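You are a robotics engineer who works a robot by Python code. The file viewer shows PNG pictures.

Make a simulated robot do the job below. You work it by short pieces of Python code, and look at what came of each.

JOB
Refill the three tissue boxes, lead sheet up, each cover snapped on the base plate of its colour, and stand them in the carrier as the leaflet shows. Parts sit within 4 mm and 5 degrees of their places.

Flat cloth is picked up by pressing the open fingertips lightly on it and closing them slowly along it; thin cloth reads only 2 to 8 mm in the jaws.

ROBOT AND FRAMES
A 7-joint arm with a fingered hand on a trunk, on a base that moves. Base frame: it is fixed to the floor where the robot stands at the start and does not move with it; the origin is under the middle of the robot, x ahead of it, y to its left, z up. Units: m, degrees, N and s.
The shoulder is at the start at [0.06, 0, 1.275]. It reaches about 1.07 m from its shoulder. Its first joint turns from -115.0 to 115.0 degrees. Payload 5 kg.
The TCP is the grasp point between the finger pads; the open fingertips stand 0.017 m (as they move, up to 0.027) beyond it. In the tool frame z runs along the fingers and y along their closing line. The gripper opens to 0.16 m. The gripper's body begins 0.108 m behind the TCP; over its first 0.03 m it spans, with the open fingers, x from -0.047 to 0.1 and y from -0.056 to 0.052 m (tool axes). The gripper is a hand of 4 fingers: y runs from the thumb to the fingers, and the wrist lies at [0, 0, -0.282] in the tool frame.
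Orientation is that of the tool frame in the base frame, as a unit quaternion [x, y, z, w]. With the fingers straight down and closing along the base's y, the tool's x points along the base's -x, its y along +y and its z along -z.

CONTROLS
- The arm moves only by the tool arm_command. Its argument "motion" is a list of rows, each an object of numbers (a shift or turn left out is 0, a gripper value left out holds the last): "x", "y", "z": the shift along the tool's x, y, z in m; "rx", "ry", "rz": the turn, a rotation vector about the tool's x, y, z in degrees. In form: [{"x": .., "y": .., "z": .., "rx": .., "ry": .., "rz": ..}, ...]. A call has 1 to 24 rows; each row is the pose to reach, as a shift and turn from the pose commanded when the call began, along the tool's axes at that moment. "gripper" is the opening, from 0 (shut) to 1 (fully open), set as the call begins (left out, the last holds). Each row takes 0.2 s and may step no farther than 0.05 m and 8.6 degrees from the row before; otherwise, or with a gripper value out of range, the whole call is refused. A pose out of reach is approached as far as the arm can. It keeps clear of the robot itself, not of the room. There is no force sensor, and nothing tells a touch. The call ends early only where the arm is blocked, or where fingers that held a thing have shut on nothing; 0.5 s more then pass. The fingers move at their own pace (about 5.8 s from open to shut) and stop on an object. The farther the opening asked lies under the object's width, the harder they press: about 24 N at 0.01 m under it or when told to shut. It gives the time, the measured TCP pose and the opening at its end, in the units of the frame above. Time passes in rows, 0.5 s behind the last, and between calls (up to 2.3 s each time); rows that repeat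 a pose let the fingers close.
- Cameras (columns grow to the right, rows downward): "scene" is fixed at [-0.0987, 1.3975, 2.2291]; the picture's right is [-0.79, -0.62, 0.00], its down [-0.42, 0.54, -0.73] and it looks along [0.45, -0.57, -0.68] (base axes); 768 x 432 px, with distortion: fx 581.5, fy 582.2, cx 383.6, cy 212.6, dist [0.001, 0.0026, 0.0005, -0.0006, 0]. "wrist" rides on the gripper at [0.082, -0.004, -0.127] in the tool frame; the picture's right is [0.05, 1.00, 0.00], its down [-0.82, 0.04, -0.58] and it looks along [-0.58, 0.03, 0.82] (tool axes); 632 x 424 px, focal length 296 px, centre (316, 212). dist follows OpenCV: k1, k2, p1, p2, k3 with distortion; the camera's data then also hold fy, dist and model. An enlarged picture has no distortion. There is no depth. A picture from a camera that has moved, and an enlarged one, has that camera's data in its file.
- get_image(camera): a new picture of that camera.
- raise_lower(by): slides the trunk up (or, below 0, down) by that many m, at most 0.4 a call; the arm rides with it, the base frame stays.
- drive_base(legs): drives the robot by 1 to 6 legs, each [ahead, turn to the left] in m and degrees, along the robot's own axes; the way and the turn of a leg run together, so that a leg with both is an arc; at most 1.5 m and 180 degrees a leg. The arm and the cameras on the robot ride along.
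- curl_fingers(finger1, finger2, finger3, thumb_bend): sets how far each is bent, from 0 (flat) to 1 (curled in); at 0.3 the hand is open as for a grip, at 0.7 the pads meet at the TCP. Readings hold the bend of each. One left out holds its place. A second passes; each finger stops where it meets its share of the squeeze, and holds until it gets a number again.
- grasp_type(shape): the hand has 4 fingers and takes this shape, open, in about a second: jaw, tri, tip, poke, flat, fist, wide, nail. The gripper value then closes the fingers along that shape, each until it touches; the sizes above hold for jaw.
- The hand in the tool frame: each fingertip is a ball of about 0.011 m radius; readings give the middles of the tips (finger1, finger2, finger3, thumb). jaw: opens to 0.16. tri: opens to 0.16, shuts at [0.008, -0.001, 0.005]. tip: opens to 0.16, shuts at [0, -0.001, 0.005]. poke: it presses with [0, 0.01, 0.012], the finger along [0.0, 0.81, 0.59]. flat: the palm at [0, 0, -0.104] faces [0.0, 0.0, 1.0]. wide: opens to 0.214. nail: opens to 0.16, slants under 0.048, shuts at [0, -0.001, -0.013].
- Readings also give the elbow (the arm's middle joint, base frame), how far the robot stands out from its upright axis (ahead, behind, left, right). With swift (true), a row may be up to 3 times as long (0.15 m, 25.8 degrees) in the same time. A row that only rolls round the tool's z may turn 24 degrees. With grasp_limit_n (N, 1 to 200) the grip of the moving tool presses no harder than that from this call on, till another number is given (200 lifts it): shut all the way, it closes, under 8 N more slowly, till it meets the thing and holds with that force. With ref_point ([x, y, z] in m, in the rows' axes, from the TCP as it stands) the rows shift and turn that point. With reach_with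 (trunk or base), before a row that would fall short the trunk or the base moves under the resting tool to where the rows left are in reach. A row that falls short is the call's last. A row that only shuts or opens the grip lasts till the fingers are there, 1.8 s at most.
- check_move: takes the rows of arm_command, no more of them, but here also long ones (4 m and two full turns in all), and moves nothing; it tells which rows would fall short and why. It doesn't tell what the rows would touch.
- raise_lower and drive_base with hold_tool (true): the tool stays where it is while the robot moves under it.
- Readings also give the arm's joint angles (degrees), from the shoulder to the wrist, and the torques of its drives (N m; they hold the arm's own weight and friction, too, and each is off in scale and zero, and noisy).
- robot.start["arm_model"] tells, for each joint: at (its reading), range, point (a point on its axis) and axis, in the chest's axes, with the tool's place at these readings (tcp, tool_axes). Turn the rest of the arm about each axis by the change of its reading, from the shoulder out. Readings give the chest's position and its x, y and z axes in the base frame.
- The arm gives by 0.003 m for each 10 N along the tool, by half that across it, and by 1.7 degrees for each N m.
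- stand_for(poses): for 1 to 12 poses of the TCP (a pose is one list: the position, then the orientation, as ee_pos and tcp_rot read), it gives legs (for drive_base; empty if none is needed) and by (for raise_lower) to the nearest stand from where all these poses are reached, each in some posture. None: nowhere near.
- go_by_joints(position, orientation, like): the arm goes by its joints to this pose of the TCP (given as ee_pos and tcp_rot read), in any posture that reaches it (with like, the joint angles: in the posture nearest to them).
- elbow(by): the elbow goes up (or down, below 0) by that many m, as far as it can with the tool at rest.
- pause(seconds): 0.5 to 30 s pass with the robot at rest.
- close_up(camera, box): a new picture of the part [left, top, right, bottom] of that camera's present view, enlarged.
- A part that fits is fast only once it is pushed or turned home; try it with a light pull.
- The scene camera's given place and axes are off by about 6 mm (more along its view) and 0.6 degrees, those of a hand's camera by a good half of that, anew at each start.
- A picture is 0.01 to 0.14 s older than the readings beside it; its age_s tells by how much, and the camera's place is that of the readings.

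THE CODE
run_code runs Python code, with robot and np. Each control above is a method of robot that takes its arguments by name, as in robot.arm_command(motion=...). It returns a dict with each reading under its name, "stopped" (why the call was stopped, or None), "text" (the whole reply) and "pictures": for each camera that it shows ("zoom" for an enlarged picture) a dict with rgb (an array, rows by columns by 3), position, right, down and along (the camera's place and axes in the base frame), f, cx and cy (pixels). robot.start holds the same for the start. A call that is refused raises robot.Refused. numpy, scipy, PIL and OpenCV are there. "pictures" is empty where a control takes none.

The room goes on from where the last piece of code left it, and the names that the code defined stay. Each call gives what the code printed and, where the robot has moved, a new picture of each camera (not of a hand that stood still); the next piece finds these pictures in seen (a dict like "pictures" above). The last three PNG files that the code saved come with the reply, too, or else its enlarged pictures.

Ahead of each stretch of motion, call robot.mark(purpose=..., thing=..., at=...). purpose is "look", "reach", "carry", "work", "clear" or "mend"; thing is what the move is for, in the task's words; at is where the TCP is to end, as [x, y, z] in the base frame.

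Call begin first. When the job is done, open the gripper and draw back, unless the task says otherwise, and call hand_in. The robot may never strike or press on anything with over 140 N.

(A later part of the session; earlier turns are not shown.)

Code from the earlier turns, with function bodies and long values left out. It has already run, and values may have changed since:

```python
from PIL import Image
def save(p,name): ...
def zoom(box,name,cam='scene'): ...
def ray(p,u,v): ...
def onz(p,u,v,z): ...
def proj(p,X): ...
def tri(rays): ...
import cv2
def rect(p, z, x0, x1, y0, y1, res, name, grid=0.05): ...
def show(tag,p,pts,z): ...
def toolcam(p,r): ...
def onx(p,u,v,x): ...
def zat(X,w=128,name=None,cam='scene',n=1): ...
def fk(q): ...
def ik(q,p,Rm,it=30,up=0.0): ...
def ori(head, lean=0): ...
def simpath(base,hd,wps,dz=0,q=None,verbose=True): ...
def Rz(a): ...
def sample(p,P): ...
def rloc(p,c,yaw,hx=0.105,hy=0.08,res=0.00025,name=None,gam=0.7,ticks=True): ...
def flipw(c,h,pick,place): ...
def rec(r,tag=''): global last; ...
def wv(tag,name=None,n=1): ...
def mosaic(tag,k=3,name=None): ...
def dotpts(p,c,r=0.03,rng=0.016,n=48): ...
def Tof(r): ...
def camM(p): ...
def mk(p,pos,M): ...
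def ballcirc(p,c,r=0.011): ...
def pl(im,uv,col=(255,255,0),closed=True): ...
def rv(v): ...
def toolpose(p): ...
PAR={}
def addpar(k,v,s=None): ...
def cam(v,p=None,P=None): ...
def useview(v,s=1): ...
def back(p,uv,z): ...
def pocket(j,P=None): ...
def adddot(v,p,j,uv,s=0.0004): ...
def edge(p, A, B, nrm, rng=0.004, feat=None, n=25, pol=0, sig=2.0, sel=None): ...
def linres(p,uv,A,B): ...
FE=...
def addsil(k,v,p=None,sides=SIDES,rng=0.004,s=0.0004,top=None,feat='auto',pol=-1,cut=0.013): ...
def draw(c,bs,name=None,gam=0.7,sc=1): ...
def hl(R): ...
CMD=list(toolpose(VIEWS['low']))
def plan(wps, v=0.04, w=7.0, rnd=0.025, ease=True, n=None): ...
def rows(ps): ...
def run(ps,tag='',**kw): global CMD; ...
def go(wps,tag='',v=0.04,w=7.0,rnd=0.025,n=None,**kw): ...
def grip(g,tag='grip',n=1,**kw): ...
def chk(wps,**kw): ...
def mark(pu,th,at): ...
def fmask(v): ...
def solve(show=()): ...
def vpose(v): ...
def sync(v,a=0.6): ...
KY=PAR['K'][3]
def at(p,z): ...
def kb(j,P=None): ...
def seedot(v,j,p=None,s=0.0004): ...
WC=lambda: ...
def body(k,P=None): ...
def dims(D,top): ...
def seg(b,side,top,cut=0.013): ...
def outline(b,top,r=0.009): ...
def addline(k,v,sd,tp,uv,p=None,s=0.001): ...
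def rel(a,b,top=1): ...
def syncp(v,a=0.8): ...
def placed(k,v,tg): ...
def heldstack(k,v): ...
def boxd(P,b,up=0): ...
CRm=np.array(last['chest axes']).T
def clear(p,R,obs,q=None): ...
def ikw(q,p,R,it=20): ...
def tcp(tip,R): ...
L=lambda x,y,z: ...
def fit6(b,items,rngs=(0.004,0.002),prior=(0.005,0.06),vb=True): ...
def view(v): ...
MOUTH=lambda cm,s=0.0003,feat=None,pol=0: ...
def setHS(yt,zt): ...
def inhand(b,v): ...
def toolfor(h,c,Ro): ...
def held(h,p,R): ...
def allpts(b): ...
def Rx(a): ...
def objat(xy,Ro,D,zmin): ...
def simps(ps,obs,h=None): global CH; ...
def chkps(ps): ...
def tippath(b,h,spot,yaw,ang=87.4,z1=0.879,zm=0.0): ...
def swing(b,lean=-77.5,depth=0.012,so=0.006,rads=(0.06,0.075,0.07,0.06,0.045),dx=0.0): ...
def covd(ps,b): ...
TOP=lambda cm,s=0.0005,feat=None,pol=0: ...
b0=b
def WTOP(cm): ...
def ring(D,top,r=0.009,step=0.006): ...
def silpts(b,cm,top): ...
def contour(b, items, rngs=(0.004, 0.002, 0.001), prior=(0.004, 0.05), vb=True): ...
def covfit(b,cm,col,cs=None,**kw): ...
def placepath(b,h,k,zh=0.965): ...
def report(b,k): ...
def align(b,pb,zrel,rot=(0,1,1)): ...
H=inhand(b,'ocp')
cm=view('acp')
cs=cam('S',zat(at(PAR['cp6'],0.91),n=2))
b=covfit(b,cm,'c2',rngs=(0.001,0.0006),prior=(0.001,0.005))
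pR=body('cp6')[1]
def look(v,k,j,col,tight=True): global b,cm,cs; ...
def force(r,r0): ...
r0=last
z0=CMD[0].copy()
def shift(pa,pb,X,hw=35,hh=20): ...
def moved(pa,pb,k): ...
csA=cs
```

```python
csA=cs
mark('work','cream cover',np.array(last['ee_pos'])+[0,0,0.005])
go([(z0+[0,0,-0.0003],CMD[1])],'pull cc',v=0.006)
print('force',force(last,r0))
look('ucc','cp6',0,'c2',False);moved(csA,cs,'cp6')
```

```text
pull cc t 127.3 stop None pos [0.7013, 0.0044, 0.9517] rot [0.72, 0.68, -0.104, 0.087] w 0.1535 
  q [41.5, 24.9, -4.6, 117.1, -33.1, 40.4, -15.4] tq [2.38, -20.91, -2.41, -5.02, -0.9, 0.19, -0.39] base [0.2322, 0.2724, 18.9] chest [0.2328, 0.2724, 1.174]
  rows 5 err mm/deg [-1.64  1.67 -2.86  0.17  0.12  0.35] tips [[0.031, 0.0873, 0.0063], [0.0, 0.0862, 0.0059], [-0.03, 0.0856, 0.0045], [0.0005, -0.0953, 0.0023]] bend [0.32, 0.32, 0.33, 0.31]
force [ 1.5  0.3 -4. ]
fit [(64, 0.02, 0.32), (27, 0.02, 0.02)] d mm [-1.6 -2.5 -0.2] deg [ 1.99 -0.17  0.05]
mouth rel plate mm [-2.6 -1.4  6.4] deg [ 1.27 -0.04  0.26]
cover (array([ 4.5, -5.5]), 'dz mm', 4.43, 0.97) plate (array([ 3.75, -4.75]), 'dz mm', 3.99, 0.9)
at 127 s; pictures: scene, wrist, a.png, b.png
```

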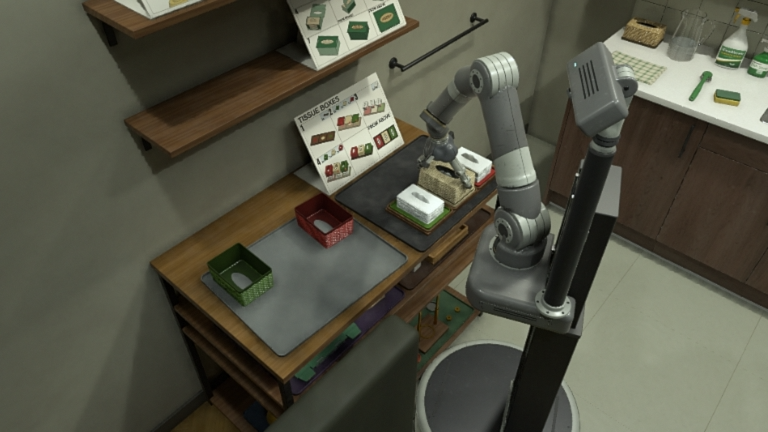

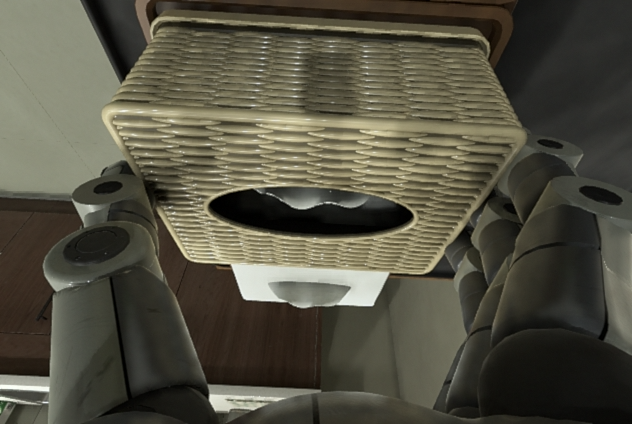

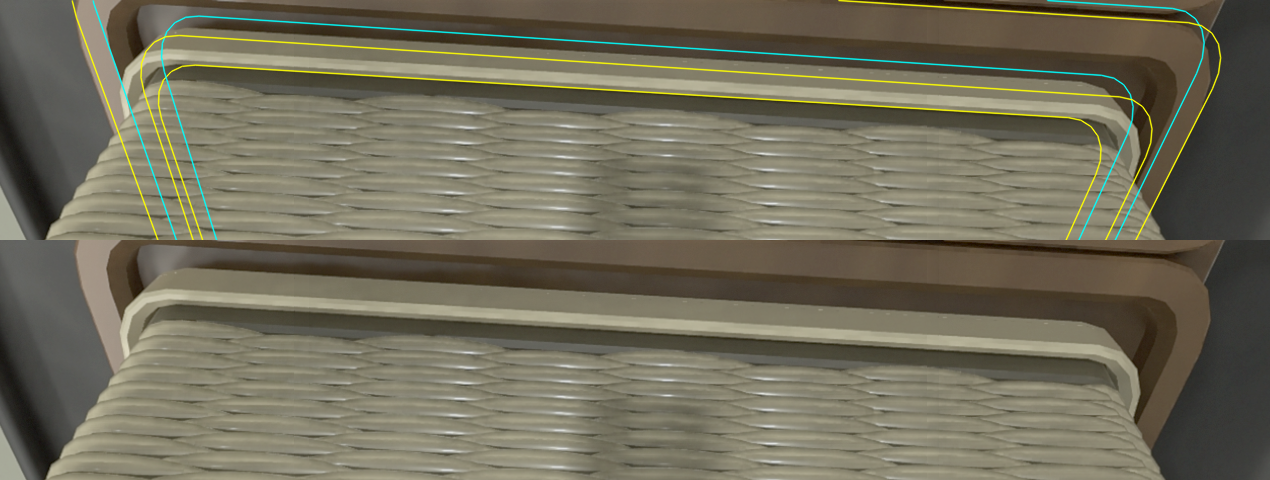

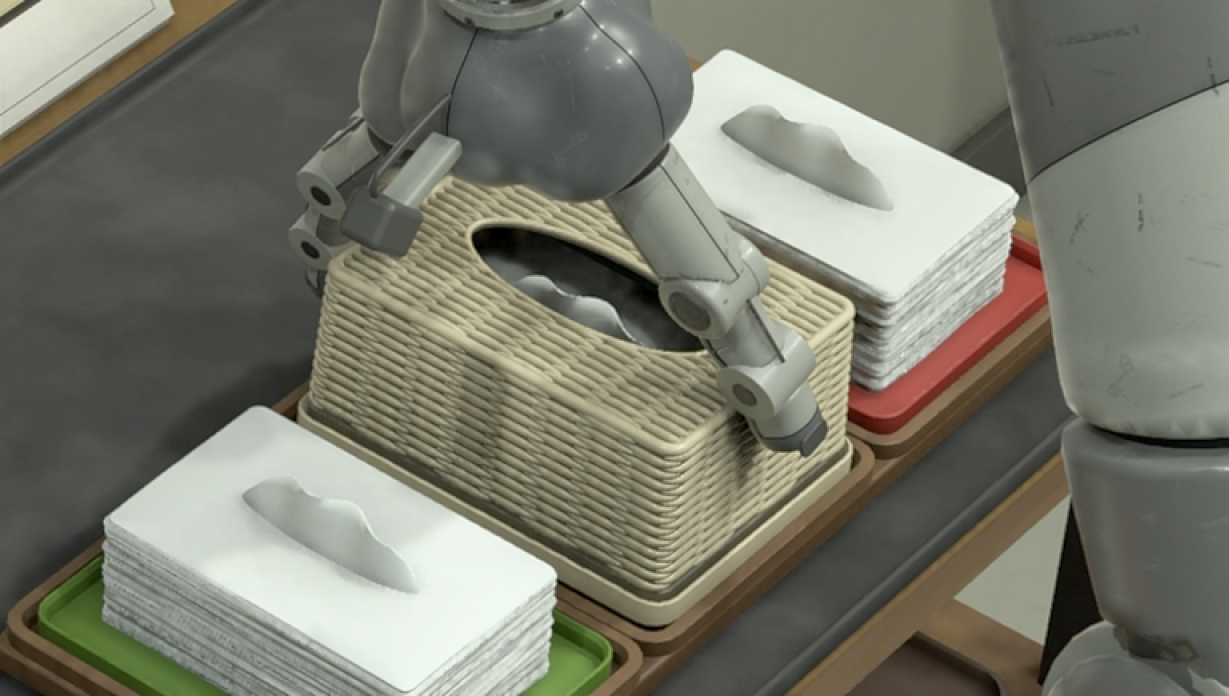

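```python
mark('carry','cream tissue box',np.array(last['ee_pos'])+[0.001,0.0017,-0.004])
go([(CMD[0]+[0.001,0.0018,-0.001],CMD[1]),(CMD[0]+[0.001,0.0018,-0.0052],CMD[1])],'set box',n=3,rnd=0.0005)
mark('clear','cream cover',at(CMD[0],1.0))
grip(0.181/0.214,'open')
CMD[0]=CMD[0]+[-0.0007,0.0013,-0.0022]
c,Rb,_=body('rc');L=lambda x,y,z:at(c+Rb@[x,y,0],z);RC=ori(90+PAR['rc'][2]+1.0,-15);setHS(0.101,0.0)
ps=plan([(at(CMD[0],1.02),CMD[1]),(tcp(L(0,-0.03,1.0),RC),RC),(tcp(L(0,-0.019,0.97),RC),RC)],v=0.042,rnd=0.018);simps(ps,['rc','s1c'])
mark('reach','red cover',L(0,-0.019,0.93))
run(ps,'near rc')
cm=view('nrc');b=body('rc');b=contour(b,[(cm,*silpts(b,cm,1),None,0,0.0002)],rngs=(0.002,0.001,0.0006),prior=(0.002,0.005))
t,R=vpose('nrc');print((t+np.array(last['fingertips'])@R.T-b[0])@b[1])
draw(cm,[b],'a.png',sc=0.6);cs=cam('S',zat(at(PAR['cp6'],0.91),n=2));draw(cs,[(pocket(0),Rz(PAR['K'][3]),body('cp6')[2])],'b.png',sc=1.5);
```

```text
set box t 128.1 stop None pos [0.7033, 0.0043, 0.9485] rot [0.721, 0.679, -0.105, 0.089] w 0.1535 
  q [40.9, 25.3, -4.8, 117.2, -33.3, 39.9, -14.4] tq [1.07, -19.65, -1.53, -3.94, -0.71, 0.05, -0.38] base [0.2322, 0.2723, 18.9] chest [0.2327, 0.2724, 1.1741]
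  rows 3 err mm/deg [-0.64 -0.23 -0.86 -0.07  0.03  0.21] tips [[0.031, 0.0873, 0.0063], [0.0, 0.0862, 0.0059], [-0.03, 0.0856, 0.0045], [0.0005, -0.0953, 0.0023]] bend [0.32, 0.32, 0.33, 0.31]
open t 129.5 stop None pos [0.7037, 0.0057, 0.9473] rot [0.722, 0.679, -0.106, 0.087] w 0.181 
  q [40.8, 25.5, -4.9, 117.2, -33.4, 39.8, -14.2] tq [1.57, -19.5, -0.18, -4.02, -0.39, 0.07, -0.41] base [0.2322, 0.2724, 18.9] chest [0.2327, 0.2724, 1.174]
  rows 1 err mm/deg [-0.24  1.17 -2.06  0.03  0.26  0.09] tips [[0.0302, 0.1019, 0.0001], [0.0003, 0.1015, 0.0003], [-0.0297, 0.1007, -0.0002], [0.0, -0.1033, -0.002]] bend [0.22, 0.23, 0.22, 0.15]
15 rows; end q [ 24.  40.  10.  88.  -5.  60. -13.] err 0.0 margin [ 70.  37. 136.  30. 131. 101. 150.] min j6 42.0 
  {'rc': 0.02, 's1c': 0.045, 'tray': 0.08, 'chair': 0.485, 'shelf': 0.077}
near rc t 133.0 stop None pos [0.9111, 0.387, 0.9717] rot [0.744, 0.655, 0.096, -0.087] w 0.1811 
  q [26.5, 40.1, 14.4, 87.4, -9.0, 59.7, -9.9] tq [2.1, -26.6, 2.33, -4.83, 0.21, 0.07, -0.47] base [0.2322, 0.2723, 18.9] chest [0.2325, 0.2726, 1.1745]
  rows 15 err mm/deg [-0.91 -0.03 -0.23 -0.08  0.22  0.16] tips [[0.0302, 0.1009, 0.0003], [0.0003, 0.1015, 0.0003], [-0.0297, 0.1007, -0.0002], [0.0006, -0.103, -0.0017]] bend [0.22, 0.23, 0.22, 0.16]
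fit [(106, 0.02, 0.08)] d mm [-0.5 -0.3 -0.2] deg [-0.03  0.04 -0.16]
[[ 0.0999  0.0118  0.1141]
 [ 0.1011 -0.0171  0.1064]
 [ 0.1009 -0.0462  0.0993]
 [-0.1033 -0.0219  0.1092]]
at 133 s; pictures: scene, wrist, a.png, b.png
```

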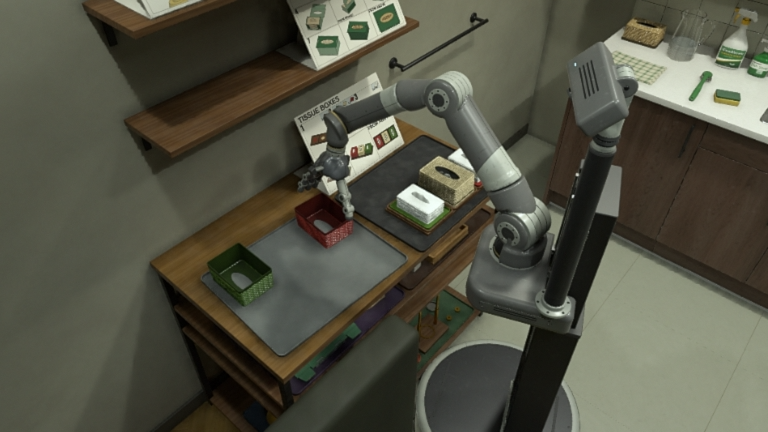

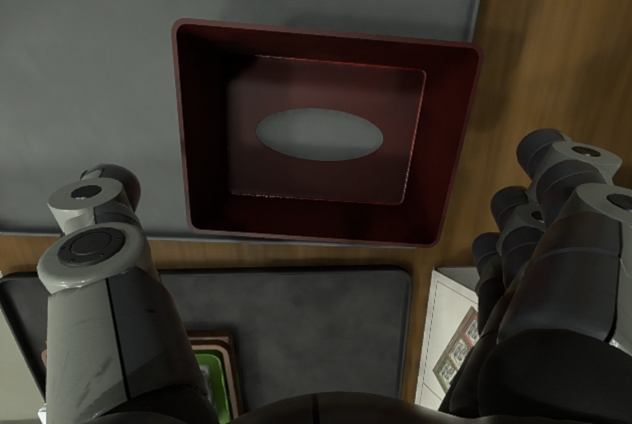

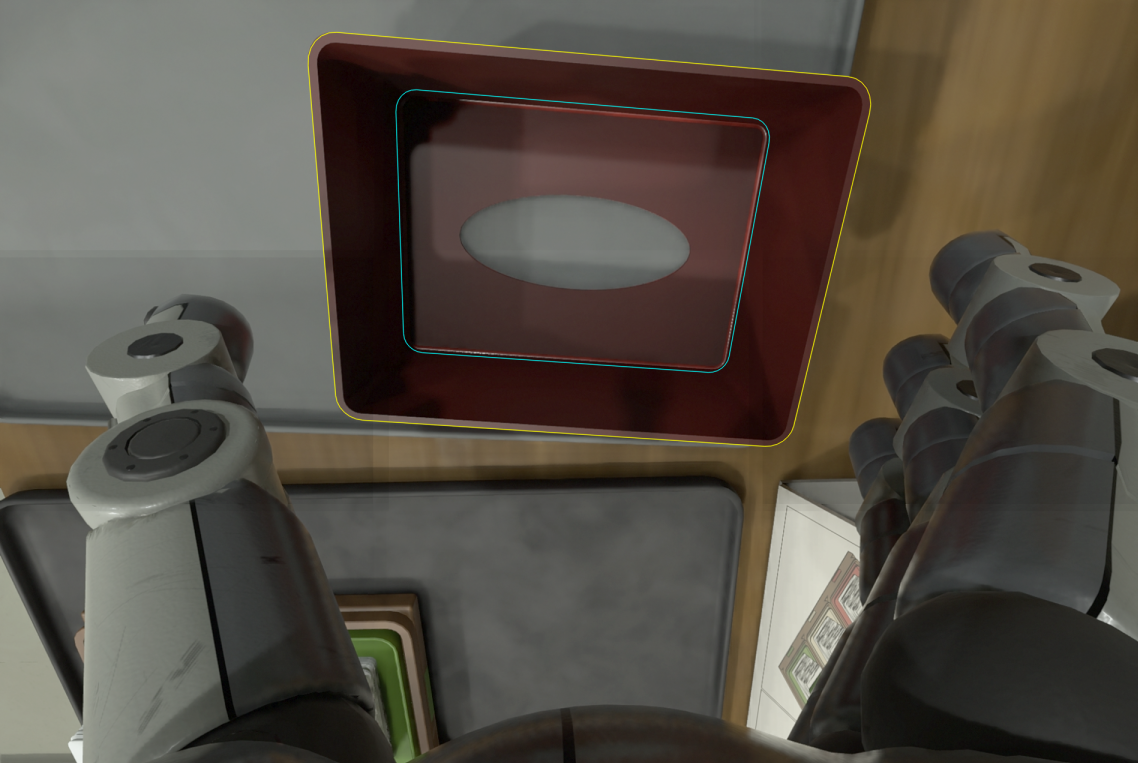

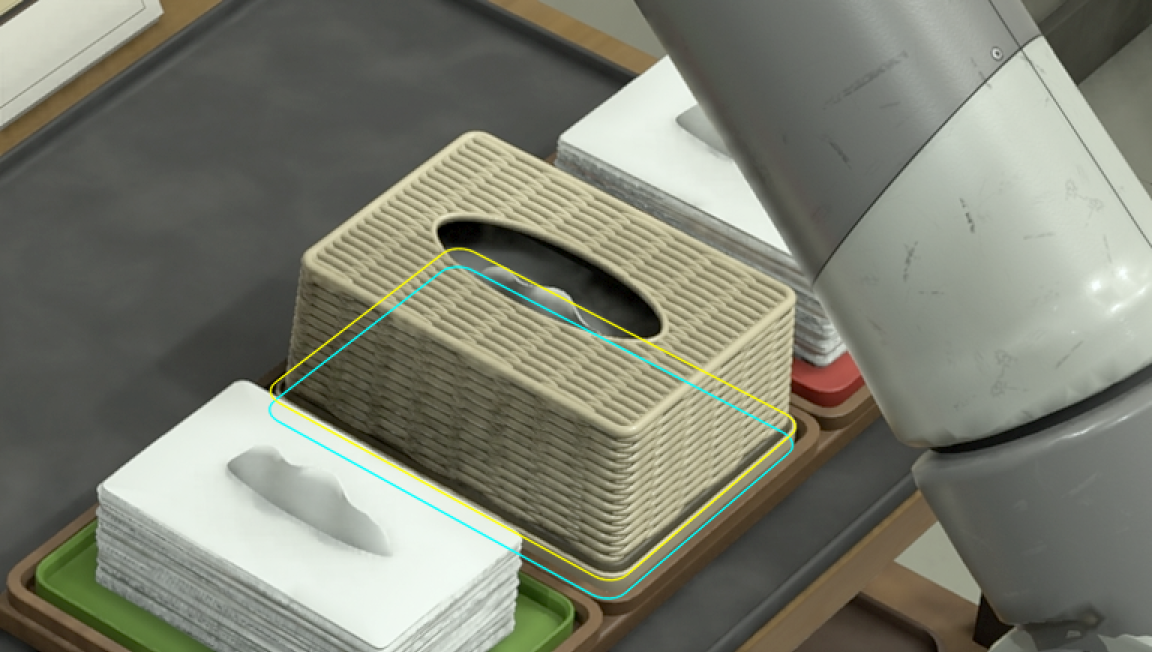

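```python
syncp('nrc',0.8);c,Rb,_=b
go([(tcp(L(0.0,-0.019,0.928),RC),RC)],'down rc',v=0.014)
r=grip(0.14/0.214,grasp_limit_n=24)
cm=view('grc');b=contour(b,[(cm,*silpts(b,cm,1),FE['r'],-1,0.0003)],rngs=(0.004,0.002),prior=(0.003,0.01));b=contour(b,[(cm,*silpts(b,cm,1),None,0,0.0002)],rngs=(0.001,0.0006),prior=(0.002,0.002))
t,R=vpose('grc');print((t+np.array(last['fingertips'])@R.T-b[0])@b[1]);draw(cm,[b],'a.png',sc=0.5)
H=inhand(b,'grc');setHS(0.095,0.003)
def tipplan(b,H,spot,yaw):
    bu=(b[0]+[0,0,0.03],b[1],b[2])
    return plan([toolfor(H,bu[0],bu[1])]+tippath(bu,H,spot,yaw,z1=0.874),v=0.035,w=6.5,rnd=0.008)
ps=tipplan(b,H,(0.748,0.54),14);simps(ps,['gc2','s1c'],H);print(ps[-1][0],hl(ps[-1][1]));chkps(ps)
```

```text
syncp [-0.9 -0.4  0.2]
down rc t 134.4 stop None pos [0.9128, 0.3866, 0.9276] rot [0.744, 0.655, 0.096, -0.088] w 0.1811 
  q [26.3, 43.8, 14.1, 88.3, -7.5, 54.3, -9.2] tq [0.99, -26.57, 2.39, -5.15, 0.2, 0.09, -0.41] base [0.2322, 0.2724, 18.9] chest [0.2327, 0.2724, 1.1745]
  rows 5 err mm/deg [ 1.32 -0.12 -2.33  0.    0.3   0.17] tips [[0.0302, 0.1009, 0.0003], [0.0003, 0.1015, 0.0003], [-0.0297, 0.1007, -0.0002], [0.0006, -0.103, -0.0017]] bend [0.22, 0.23, 0.22, 0.16]
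grip t 135.7 stop None pos [0.9135, 0.3868, 0.9311] rot [0.744, 0.655, 0.097, -0.087] w 0.1685 
  q [26.3, 43.7, 14.1, 88.2, -7.6, 54.4, -9.2] tq [0.57, -24.23, 2.66, -3.6, -0.03, 0.3, -0.4] base [0.2322, 0.2723, 18.9] chest [0.2325, 0.2724, 1.1745]
  rows 1 err mm/deg [ 2.02  0.08  1.17 -0.01  0.14  0.15] tips [[0.0301, 0.0934, 0.0045], [-0.0005, 0.0922, 0.0042], [-0.03, 0.0937, 0.0042], [-0.0002, -0.0953, 0.0018]] bend [0.28, 0.28, 0.28, 0.27]
fit [(99, 0.03, 0.52)] d mm [ 2.8  1.3 -0.5] deg [ 2.13 -3.44  0.77]
fit [(77, -0.01, 0.25)] d mm [ 0.  -0.1  0.1] deg [-0.01 -0.01  0.01]
[[ 0.0949  0.0131  0.064 ]
 [ 0.0936 -0.0169  0.0579]
 [ 0.095  -0.0457  0.0515]
 [-0.0934 -0.0185  0.0708]]
17 rows; end q [-42.  69. -12.  67. -84. 127.   7.] err 0.0 margin [ 70.  54. 134.  56.  80.  37. 150.] min j6 56.0 
  {'gc2': 0.053, 's1c': 0.18, 'tray': 0.018, 'chair': 0.079, 'shelf': 0.091, 'objz': 0.007, 'obj-gc2': 0.097, 'obj-s1c': 0.177}
[0.7426 0.5692 0.9526] (np.float64(100.7968144968062), np.float64(75.11314435140979))
every row is in reach
at 136 s; pictures: scene, wrist, a.png
```

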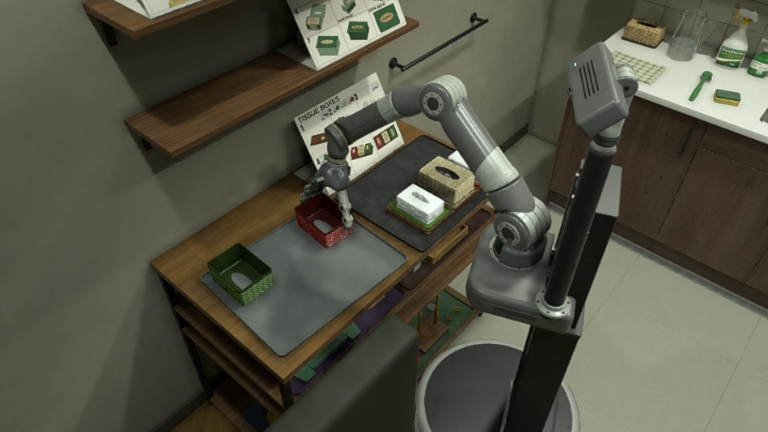

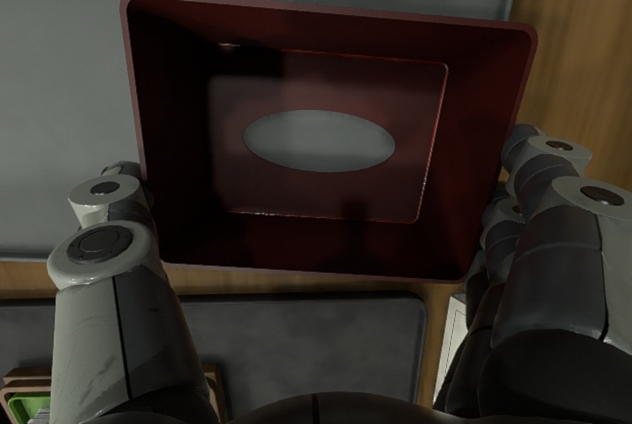

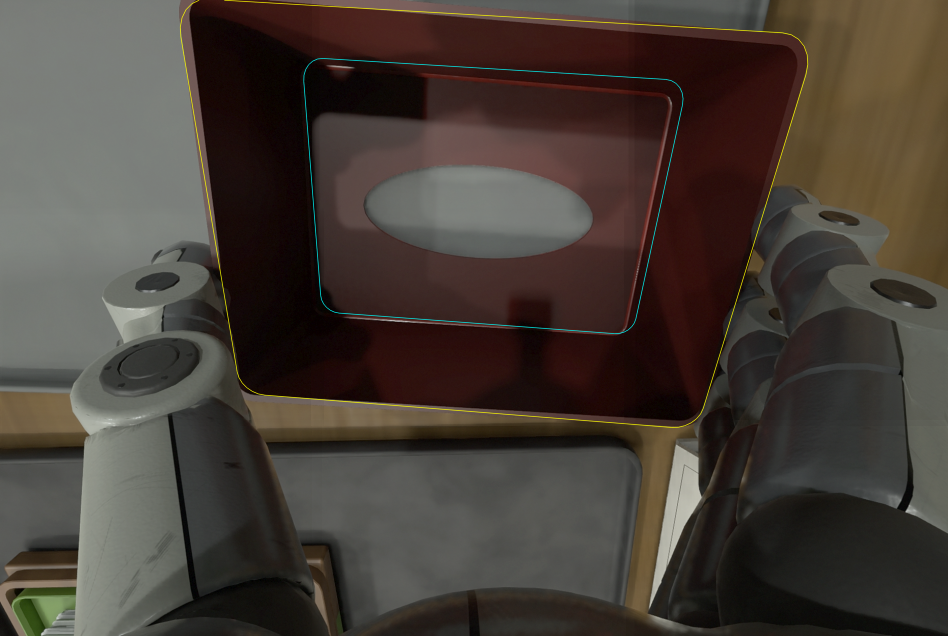

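```python
FLAT=(np.array([0.003,0.003,0.0005]),np.array([0.0003,0.0003,0.02]))
b=body('rc');b=contour(b,[(cm,*silpts(b,cm,1),None,0,0.0003)],rngs=(0.002,0.001),prior=FLAT)
t,R=vpose('grc');tt=(t+np.array(last['fingertips'])@R.T-b[0])@b[1];print(tt);draw(cm,[b],'c.png',sc=0.5)
assert b[1][2,2]>0.9999 and np.linalg.norm(b[0]-body('rc')[0])<0.003
H=inhand(b,'grc')
ps=tipplan(b,H,(0.748,0.54),14);simps(ps,['gc2','s1c'],H);print(ps[-1][0],hl(ps[-1][1]));assert chkps(ps)
mark('carry','red cover',ps[-1][0]-[0,0,0.008])
run(ps,'tip rc');print(last['elbow'])
cm=view('trc');b=held(H,*vpose('trc'))
b=contour(b,[(cm,*silpts(b,cm,1),None,0,0.0003)],rngs=(0.0012,0.0007),prior=(0.001,0.005));print('low',[outline(b,t)[[6,7],2] for t in(0,1)])
draw(cm,[b],'a.png',sc=0.5);
```

```text
fit [(89, 0.09, 0.22)] d mm [-0.8  0.8 -1.1] deg [ 0.    0.   -0.23]
[[ 0.0942  0.0121  0.0701]
 [ 0.0937 -0.0176  0.0626]
 [ 0.0959 -0.046   0.055 ]
 [-0.0937 -0.0224  0.0654]]
17 rows; end q [-42.  66. -10.  72. -82. 121.  11.] err 0.0 margin [ 70.  53. 134.  56.  82.  43. 150.] min j6 56.0 
  {'gc2': 0.056, 's1c': 0.18, 'tray': 0.028, 'chair': 0.085, 'shelf': 0.09, 'objz': 0.007, 'obj-gc2': 0.098, 'obj-s1c': 0.181}
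[0.7424 0.5688 0.955 ] (np.float64(103.93531777926712), np.float64(72.5668967099097))
every row is in reach
tip rc t 139.5 stop None pos [0.7426, 0.5693, 0.9517] rot [0.491, 0.639, -0.374, 0.458] w 0.1666 
  q [-45.0, 67.0, -16.4, 71.1, -75.9, 118.2, 9.8] tq [1.64, -30.29, -5.39, -3.32, -1.64, 0.56, -0.39] base [0.2322, 0.2724, 18.9] chest [0.2321, 0.2721, 1.1756]
  rows 17 err mm/deg [ 0.15  0.52 -3.31 -0.03  0.24 -0.2 ] tips [[0.03, 0.0937, 0.0039], [0.0001, 0.0941, 0.0041], [-0.0302, 0.095, 0.0038], [0.0004, -0.0949, 0.0016]] bend [0.28, 0.27, 0.27, 0.28]
[0.4618, 0.6173, 1.291]
fit [(86, 0.06, 0.1)] d mm [ 0.8  0.2 -1.3] deg [1.12 0.34 0.03]
low [array([0.8701, 0.8707]), array([0.8714, 0.8721])]
at 140 s; pictures: scene, wrist, c.png, a.png
```

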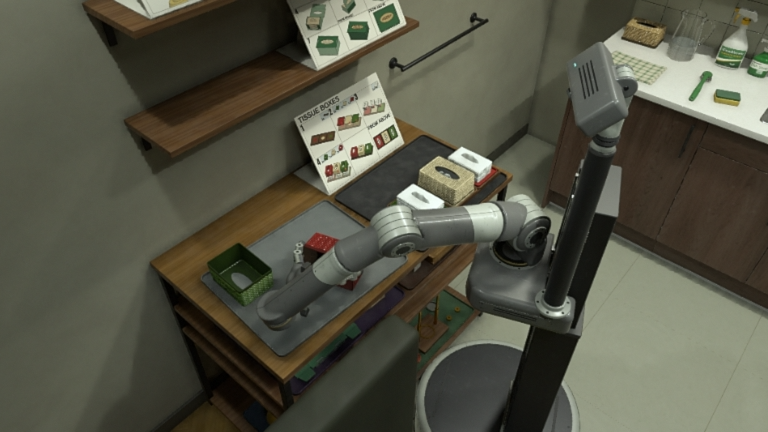

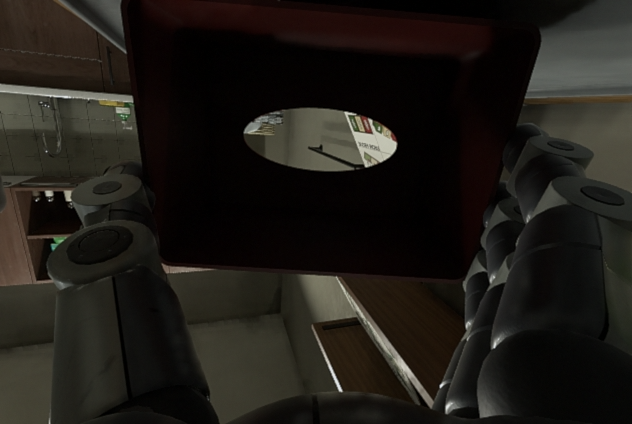

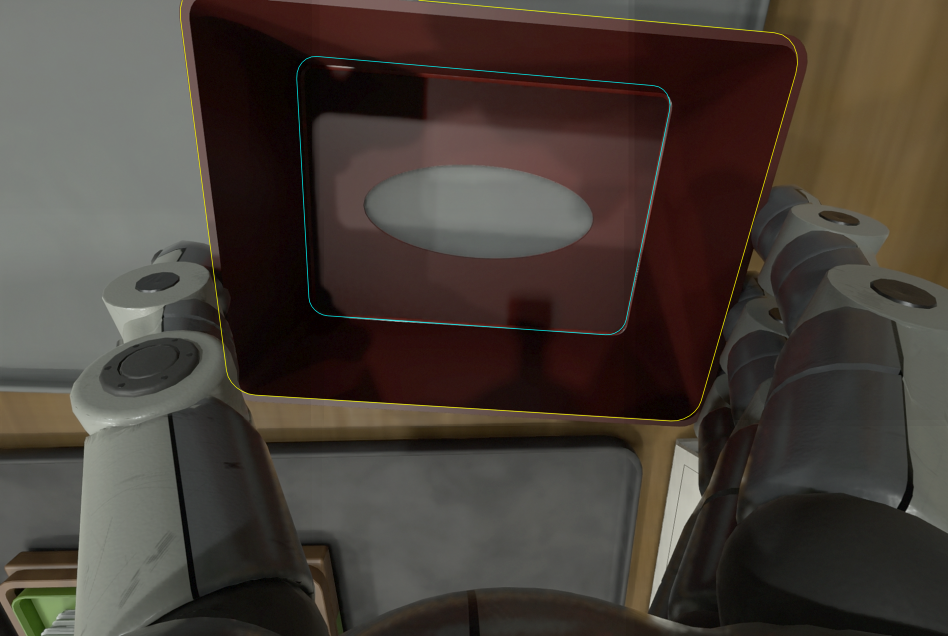

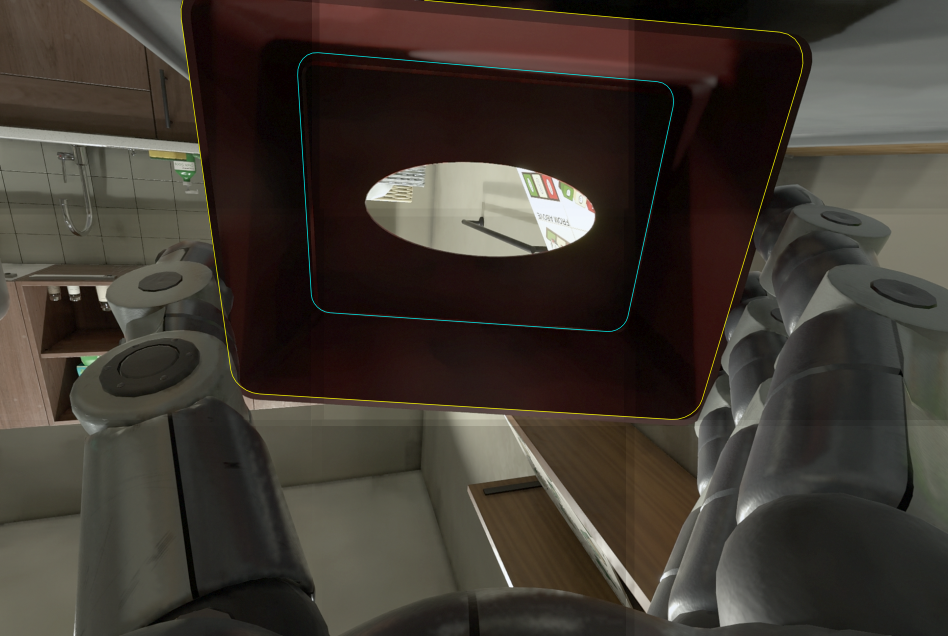

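```python
syncp('trc',1.0)
go([(at(CMD[0],0.9455),CMD[1])],'side rc',n=2)
mark('clear','red cover',CMD[0]+[0,0.03,0.02])
grip(0.184/0.214,'open')
HSIDE=inhand(b0,'scc')
def sidepose(v,k):
    cm=view(v);b=held(HSIDE,*vpose(v));b=(b[0]+[0,0,0.8648-allpts(b)[:,2].min()],b[1],b[2])
    draw(cm,[b],'c.png',sc=0.5,gam=0.5);return b
b=sidepose('src','rc');bs=b
syncp('src',0.6);setHS(0.102,0.0)
ps=plan(swing(b,lean=-76.5,depth=0.014,rads=(0.062,0.08,0.075,0.065,0.05)),v=0.04,w=7.5,rnd=0.02,n=23);simps(ps,['gc2','s1c']);print(covd(ps,b));chkps(ps)
```

```text
syncp [ 0.4  0.4 -2.5]
side rc t 140.4 stop None pos [0.7428, 0.5684, 0.9461] rot [0.491, 0.64, -0.373, 0.458] w 0.1683 
  q [-44.8, 67.8, -16.3, 70.6, -75.7, 117.9, 10.2] tq [1.17, -29.5, -4.82, -3.2, -1.62, 0.63, -0.37] base [0.2322, 0.2723, 18.9] chest [0.232, 0.2718, 1.1756]
  rows 2 err mm/deg [-0.06 -0.83  0.6   0.09  0.23 -0.09] tips [[0.0299, 0.0947, 0.0047], [0.0001, 0.0941, 0.0041], [-0.0302, 0.0938, 0.0042], [-0.0003, -0.0959, 0.0013]] bend [0.28, 0.28, 0.28, 0.28]
open t 141.6 stop None pos [0.7429, 0.5707, 0.9472] rot [0.491, 0.64, -0.373, 0.458] w 0.1839 
  q [-44.9, 67.9, -16.3, 70.5, -75.7, 118.0, 10.1] tq [1.65, -29.48, -4.43, -3.18, -1.47, 0.45, -0.39] base [0.2322, 0.2724, 18.9] chest [0.2319, 0.2718, 1.1756]
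  rows 1 err mm/deg [ 0.04  1.47  1.7   0.09  0.23 -0.09] tips [[0.0299, 0.1024, -0.0013], [0.0004, 0.103, -0.0017], [-0.03, 0.1024, -0.0005], [-0.0001, -0.104, -0.0032]] bend [0.21, 0.22, 0.22, 0.11]
syncp [0.4 0.9 1.9]
23 rows; end q [ 38.  61.  19. 100.  31.  86. -88.] err 0.0 margin [ 69.  44. 121.  37.  88.  47.  84.] min j6 52.0 
  {'gc2': 0.043, 's1c': 0.042, 'tray': 0.024, 'chair': 0.083, 'shelf': 0.195}
[ 4.  8. 10. 10. 10.  8.  7.  9. 10. 10. 12. 12. 11. 10.  9.  9.  8.  8.  9.  9.  6.  5.  5.]
every row is in reach
at 142 s; pictures: scene, wrist, c.png
```

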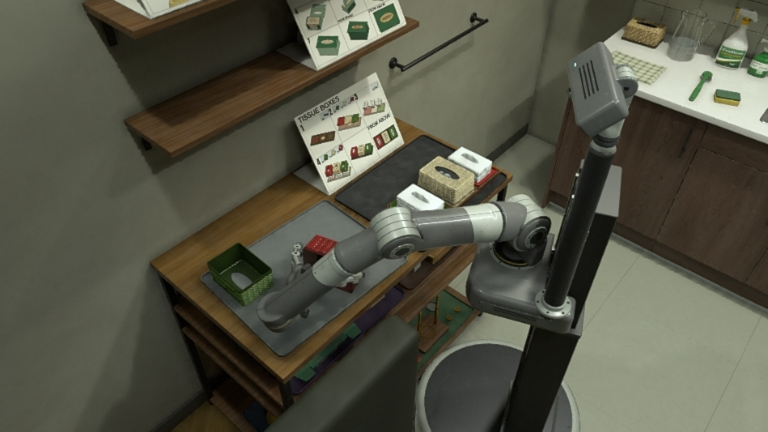

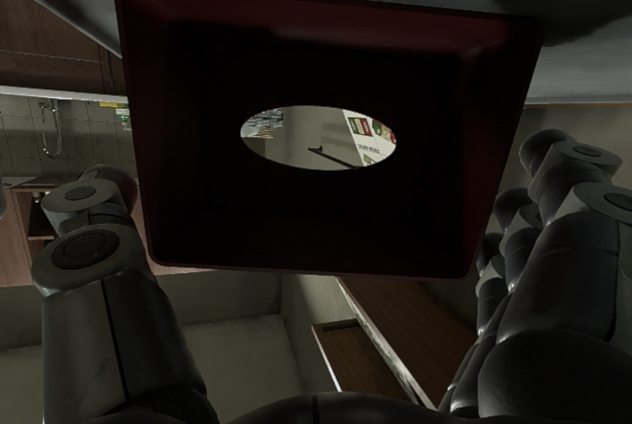

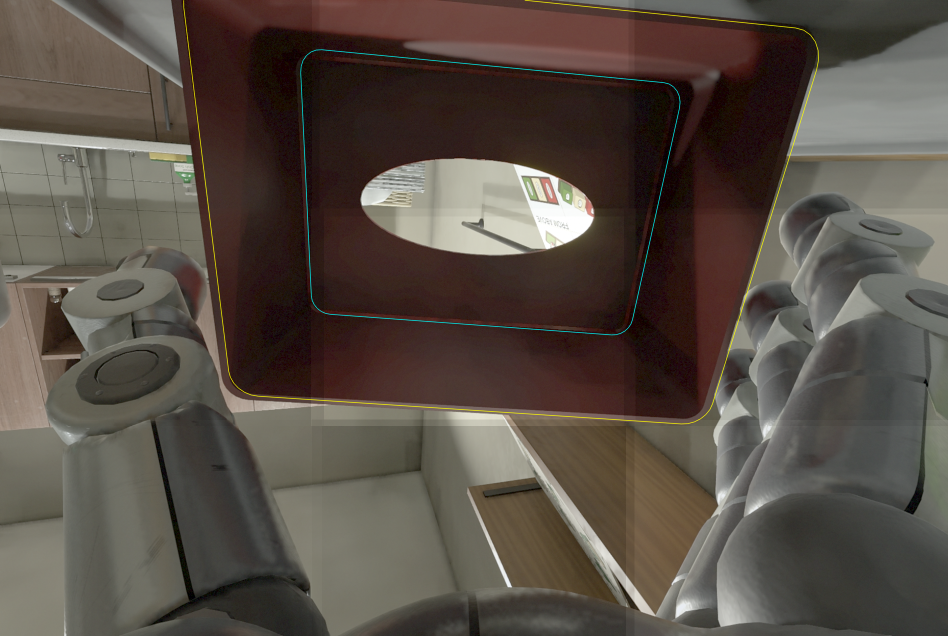

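```python
ps=plan(swing(b,lean=-76.5,depth=0.013,rads=(0.062,0.08,0.075,0.065,0.05),dx=-0.0005),v=0.04,w=7.5,rnd=0.02,n=23)
mark('reach','red cover',ps[-1][0])
run(ps,'swing rc')
cm=view('rrc');cs=cam('S',zat(b[0]+[0,0.02,0]))
b=covfit(b,cm,'r',cs,rngs=(0.002,0.001),prior=(0.002,0.004));t,R=vpose('rrc');tt=(t+np.array(last['fingertips'])@R.T-b[0])@b[1];print(tt)
draw(cm,[b],'c.png',sc=0.5)
assert abs(tt[1,2]-0.01)<0.004 and abs(tt[1,0]-0.103)<0.004
syncp('rrc',0.7)
go([(CMD[0]+b[1]@[0.1035-tt[1,0],0,0.0105-tt[1,2]],CMD[1])],'grip rc',n=5,gripper=0.135/0.214,grasp_limit_n=24)
cm=view('grc2');cs=cam('S',zat(b[0]+[0,0.02,0]))
b=covfit(b,cm,'r',cs,prior=(0.003,0.006));t,R=vpose('grc2');print((t+np.array(last['fingertips'])@R.T-b[0])@b[1]);print('low',[outline(b,t)[[6,7],2] for t in(0,1)])
draw(cm,[b],'a.png',sc=0.6);draw(cs,[b],'b.png');
```

```text
swing rc t 146.6 stop None pos [0.7559, 0.5189, 0.9299] rot [0.485, 0.617, 0.382, -0.488] w 0.1833 
  q [52.4, 67.0, 37.2, 100.0, 19.6, 72.7, -72.6] tq [1.38, -24.59, 9.11, 0.18, 0.89, 1.42, -0.51] base [0.2322, 0.2723, 18.9] chest [0.2332, 0.2712, 1.1742]
  rows 23 err mm/deg [-0.46 -0.59  0.14  0.06  0.13  0.13] tips [[0.03, 0.1035, -0.0007], [0.0004, 0.103, -0.0017], [-0.0299, 0.1031, -0.0016], [-0.0001, -0.104, -0.0032]] bend [0.21, 0.21, 0.21, 0.11]
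fit [(73, -0.0, 0.08), (29, 0.01, 0.02), (45, -0.1, 0.1)] d mm [-2.   0.2 -1. ] deg [-0.01  0.22 -0.29]
[[ 0.1044 -0.0366  0.0182]
 [ 0.1038 -0.0085  0.0088]
 [ 0.1039  0.0206  0.0004]
 [-0.1032 -0.0091  0.0061]]
syncp [-0.4 -0.8  0.4]
grip rc t 148.3 stop None pos [0.7555, 0.5211, 0.9309] rot [0.486, 0.617, 0.38, -0.489] w 0.1536 
  q [52.2, 66.9, 37.3, 100.1, 19.8, 72.6, -72.4] tq [1.38, -24.01, 9.03, 0.47, 0.89, 1.17, -0.54] base [0.2322, 0.2723, 18.9] chest [0.2329, 0.2713, 1.1742]
  rows 5 err mm/deg [ 0.1   0.62  0.77 -0.08  0.36  0.22] tips [[0.0302, 0.0872, 0.0055], [-0.0003, 0.0873, 0.0064], [-0.0298, 0.0864, 0.0068], [0.0006, -0.0958, 0.0026]] bend [0.32, 0.32, 0.33, 0.31]
fit [(70, 0.05, 0.12), (29, 0.0, 0.0), (45, -0.06, 0.14)] d mm [-3.1  3.1  1.2] deg [-1.14 -0.2  -0.47]
[[ 0.0899 -0.0351  0.0227]
 [ 0.0899 -0.0055  0.0155]
 [ 0.089   0.0231  0.0081]
 [-0.0931 -0.0084  0.0093]]
low [array([0.8652, 0.8653]), array([0.8641, 0.8642])]
at 148 s; pictures: scene, wrist, c.png, a.png, b.png
```

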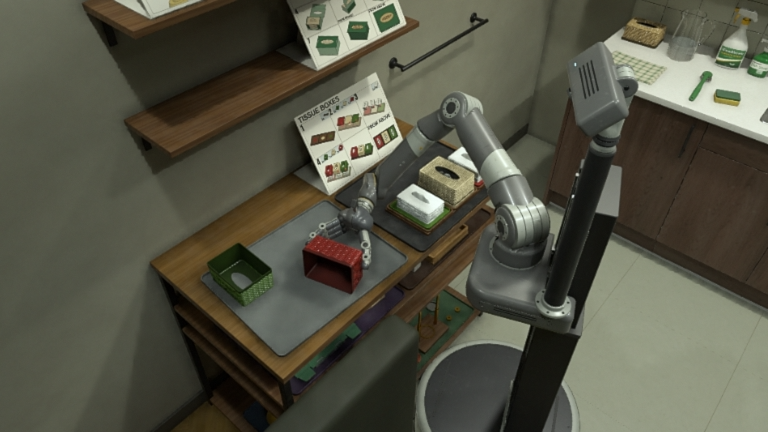

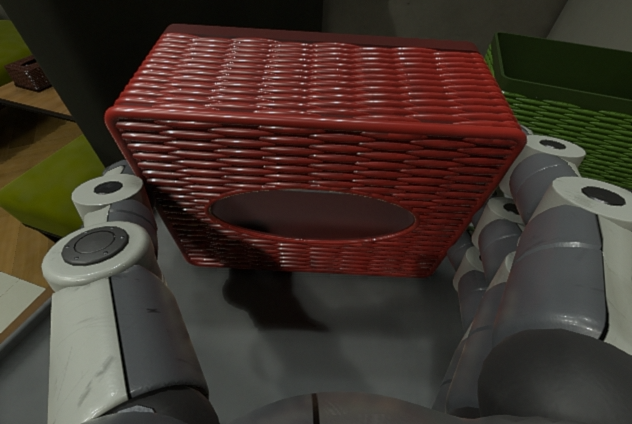

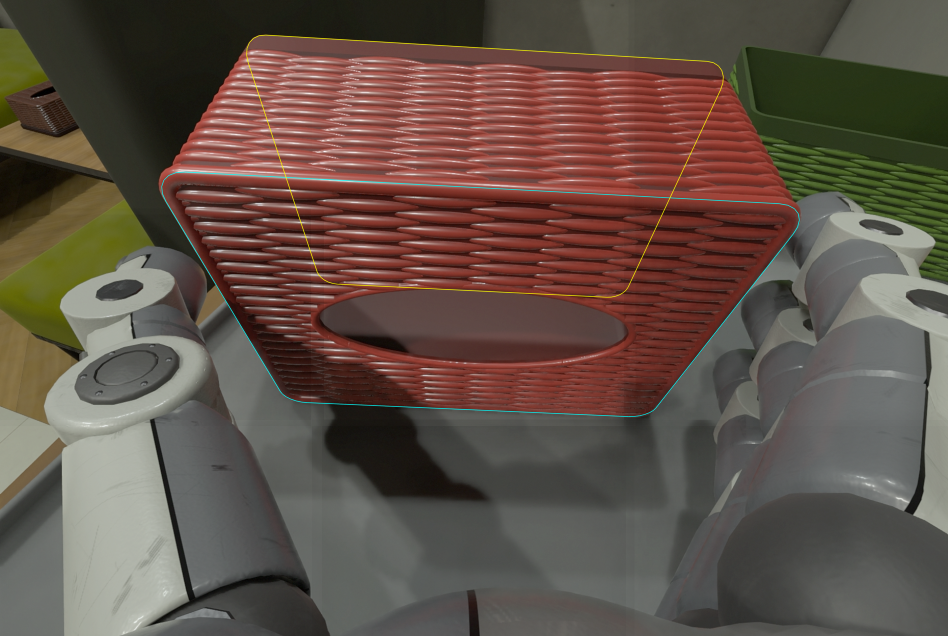

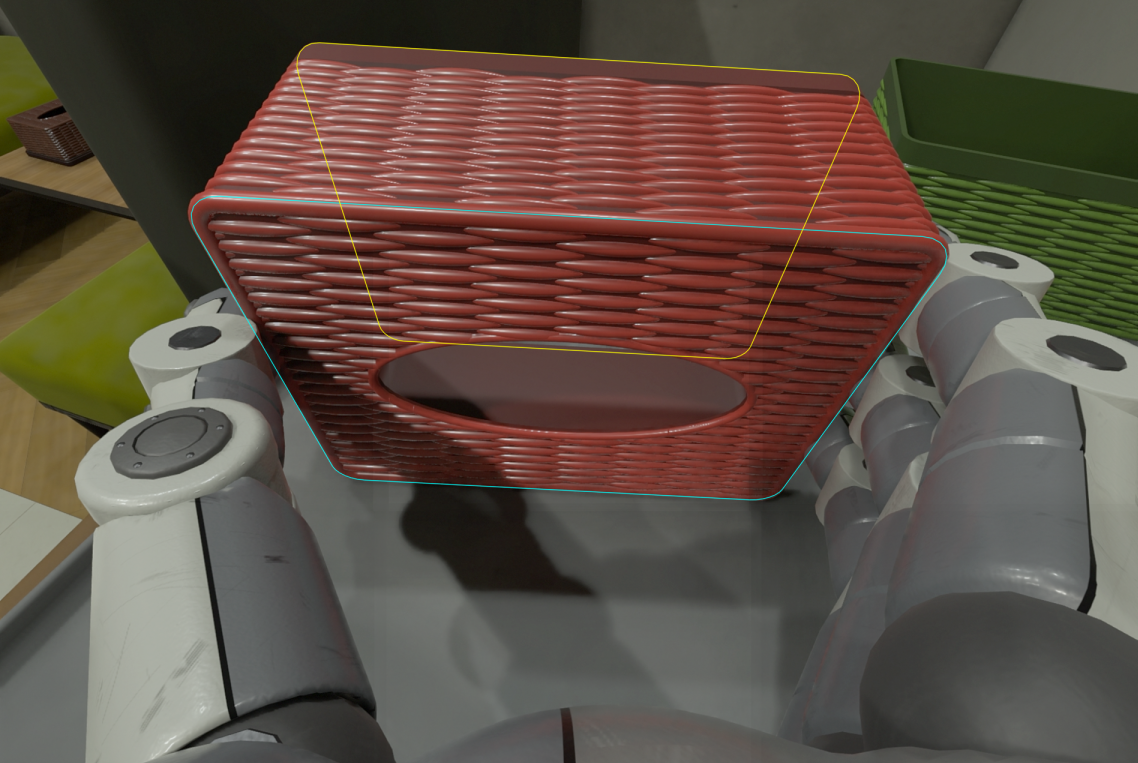

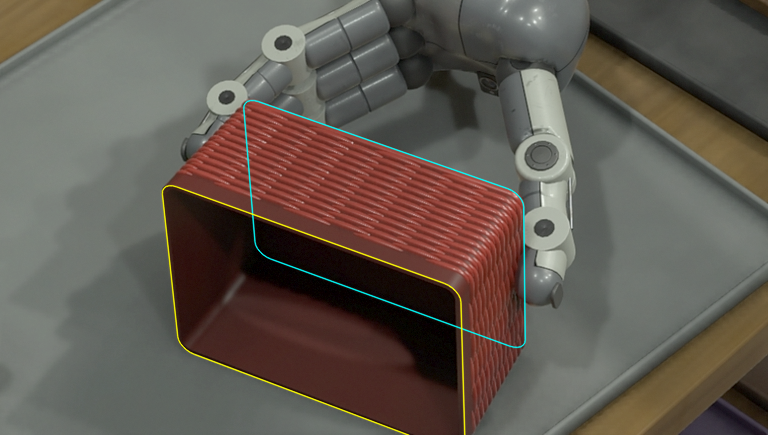

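```python
kc=pocket(0);addpar('cc9',[kc[0],kc[1],KY,0.883],[0.01,0.01,3,0.01])
H=inhand(b,'grc2');syncp('grc2',0.6);setHS(0.092,0.005)
ps=plan(placepath(b,H,'rp6',0.942),v=0.04,w=7,rnd=0.012,n=24);simps(ps,['cc9','gc2','s1c'],H);assert chkps(ps)
mark('carry','red cover',ps[-1][0]-[0,0,0.06])
run(ps,'carry rc')
cm=view('orp');b=held(H,*vpose('orp'));cs=cam('S',zat(at(PAR['rp6'],0.93),n=2))
b=covfit(b,cm,'r',rngs=(0.002,0.001,0.0006),prior=(0.002,0.005));report(b,'rp6')
draw(cm,[b,'rp6'],'a.png',sc=0.7);draw(cs,[b,'rp6'],'b.png',sc=1.2);
```

```text
syncp [-0.2  0.2  0.9]
24 rows; end q [ 52.  28.  -9. 101. -25.  50. -43.] err 0.0 margin [ 60.  29. 113.  33. 136.  86.  96.] min j6 50.0 
  {'cc9': 0.053, 'gc2': 0.127, 's1c': 0.053, 'tray': 0.043, 'chair': 0.312, 'shelf': 0.183, 'objz': 0.016, 'obj-cc9': 0.025, 'obj-gc2': 0.092, 'obj-s1c': 0.031}
every row is in reach
carry rc t 153.5 stop None pos [0.6967, -0.1407, 1.0088] rot [0.719, 0.681, -0.105, 0.084] w 0.1533 
  q [62.8, 28.2, 4.4, 100.8, -35.4, 51.9, -36.1] tq [1.05, -23.11, -0.03, -5.26, -0.65, -0.16, -0.39] base [0.2322, 0.2723, 18.9] chest [0.2329, 0.2712, 1.1746]
  rows 24 err mm/deg [ 1.15 -1.48  1.01 -0.05  0.4  -0.  ] tips [[0.0291, 0.0873, 0.0054], [-0.0003, 0.0873, 0.0064], [-0.0299, 0.086, 0.0052], [-0.0006, -0.0951, 0.0037]] bend [0.32, 0.32, 0.32, 0.3]
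fit [(70, 0.03, 0.08), (28, 0.02, 0.03)] d mm [ 0.5  0.  -0.2] deg [ 0.44 -0.68  0.08]
mouth rel plate mm [ 2.3 -1.1 63.6] deg [ 0.29 -0.34  0.05]
at 154 s; pictures: scene, wrist, a.png, b.png
```

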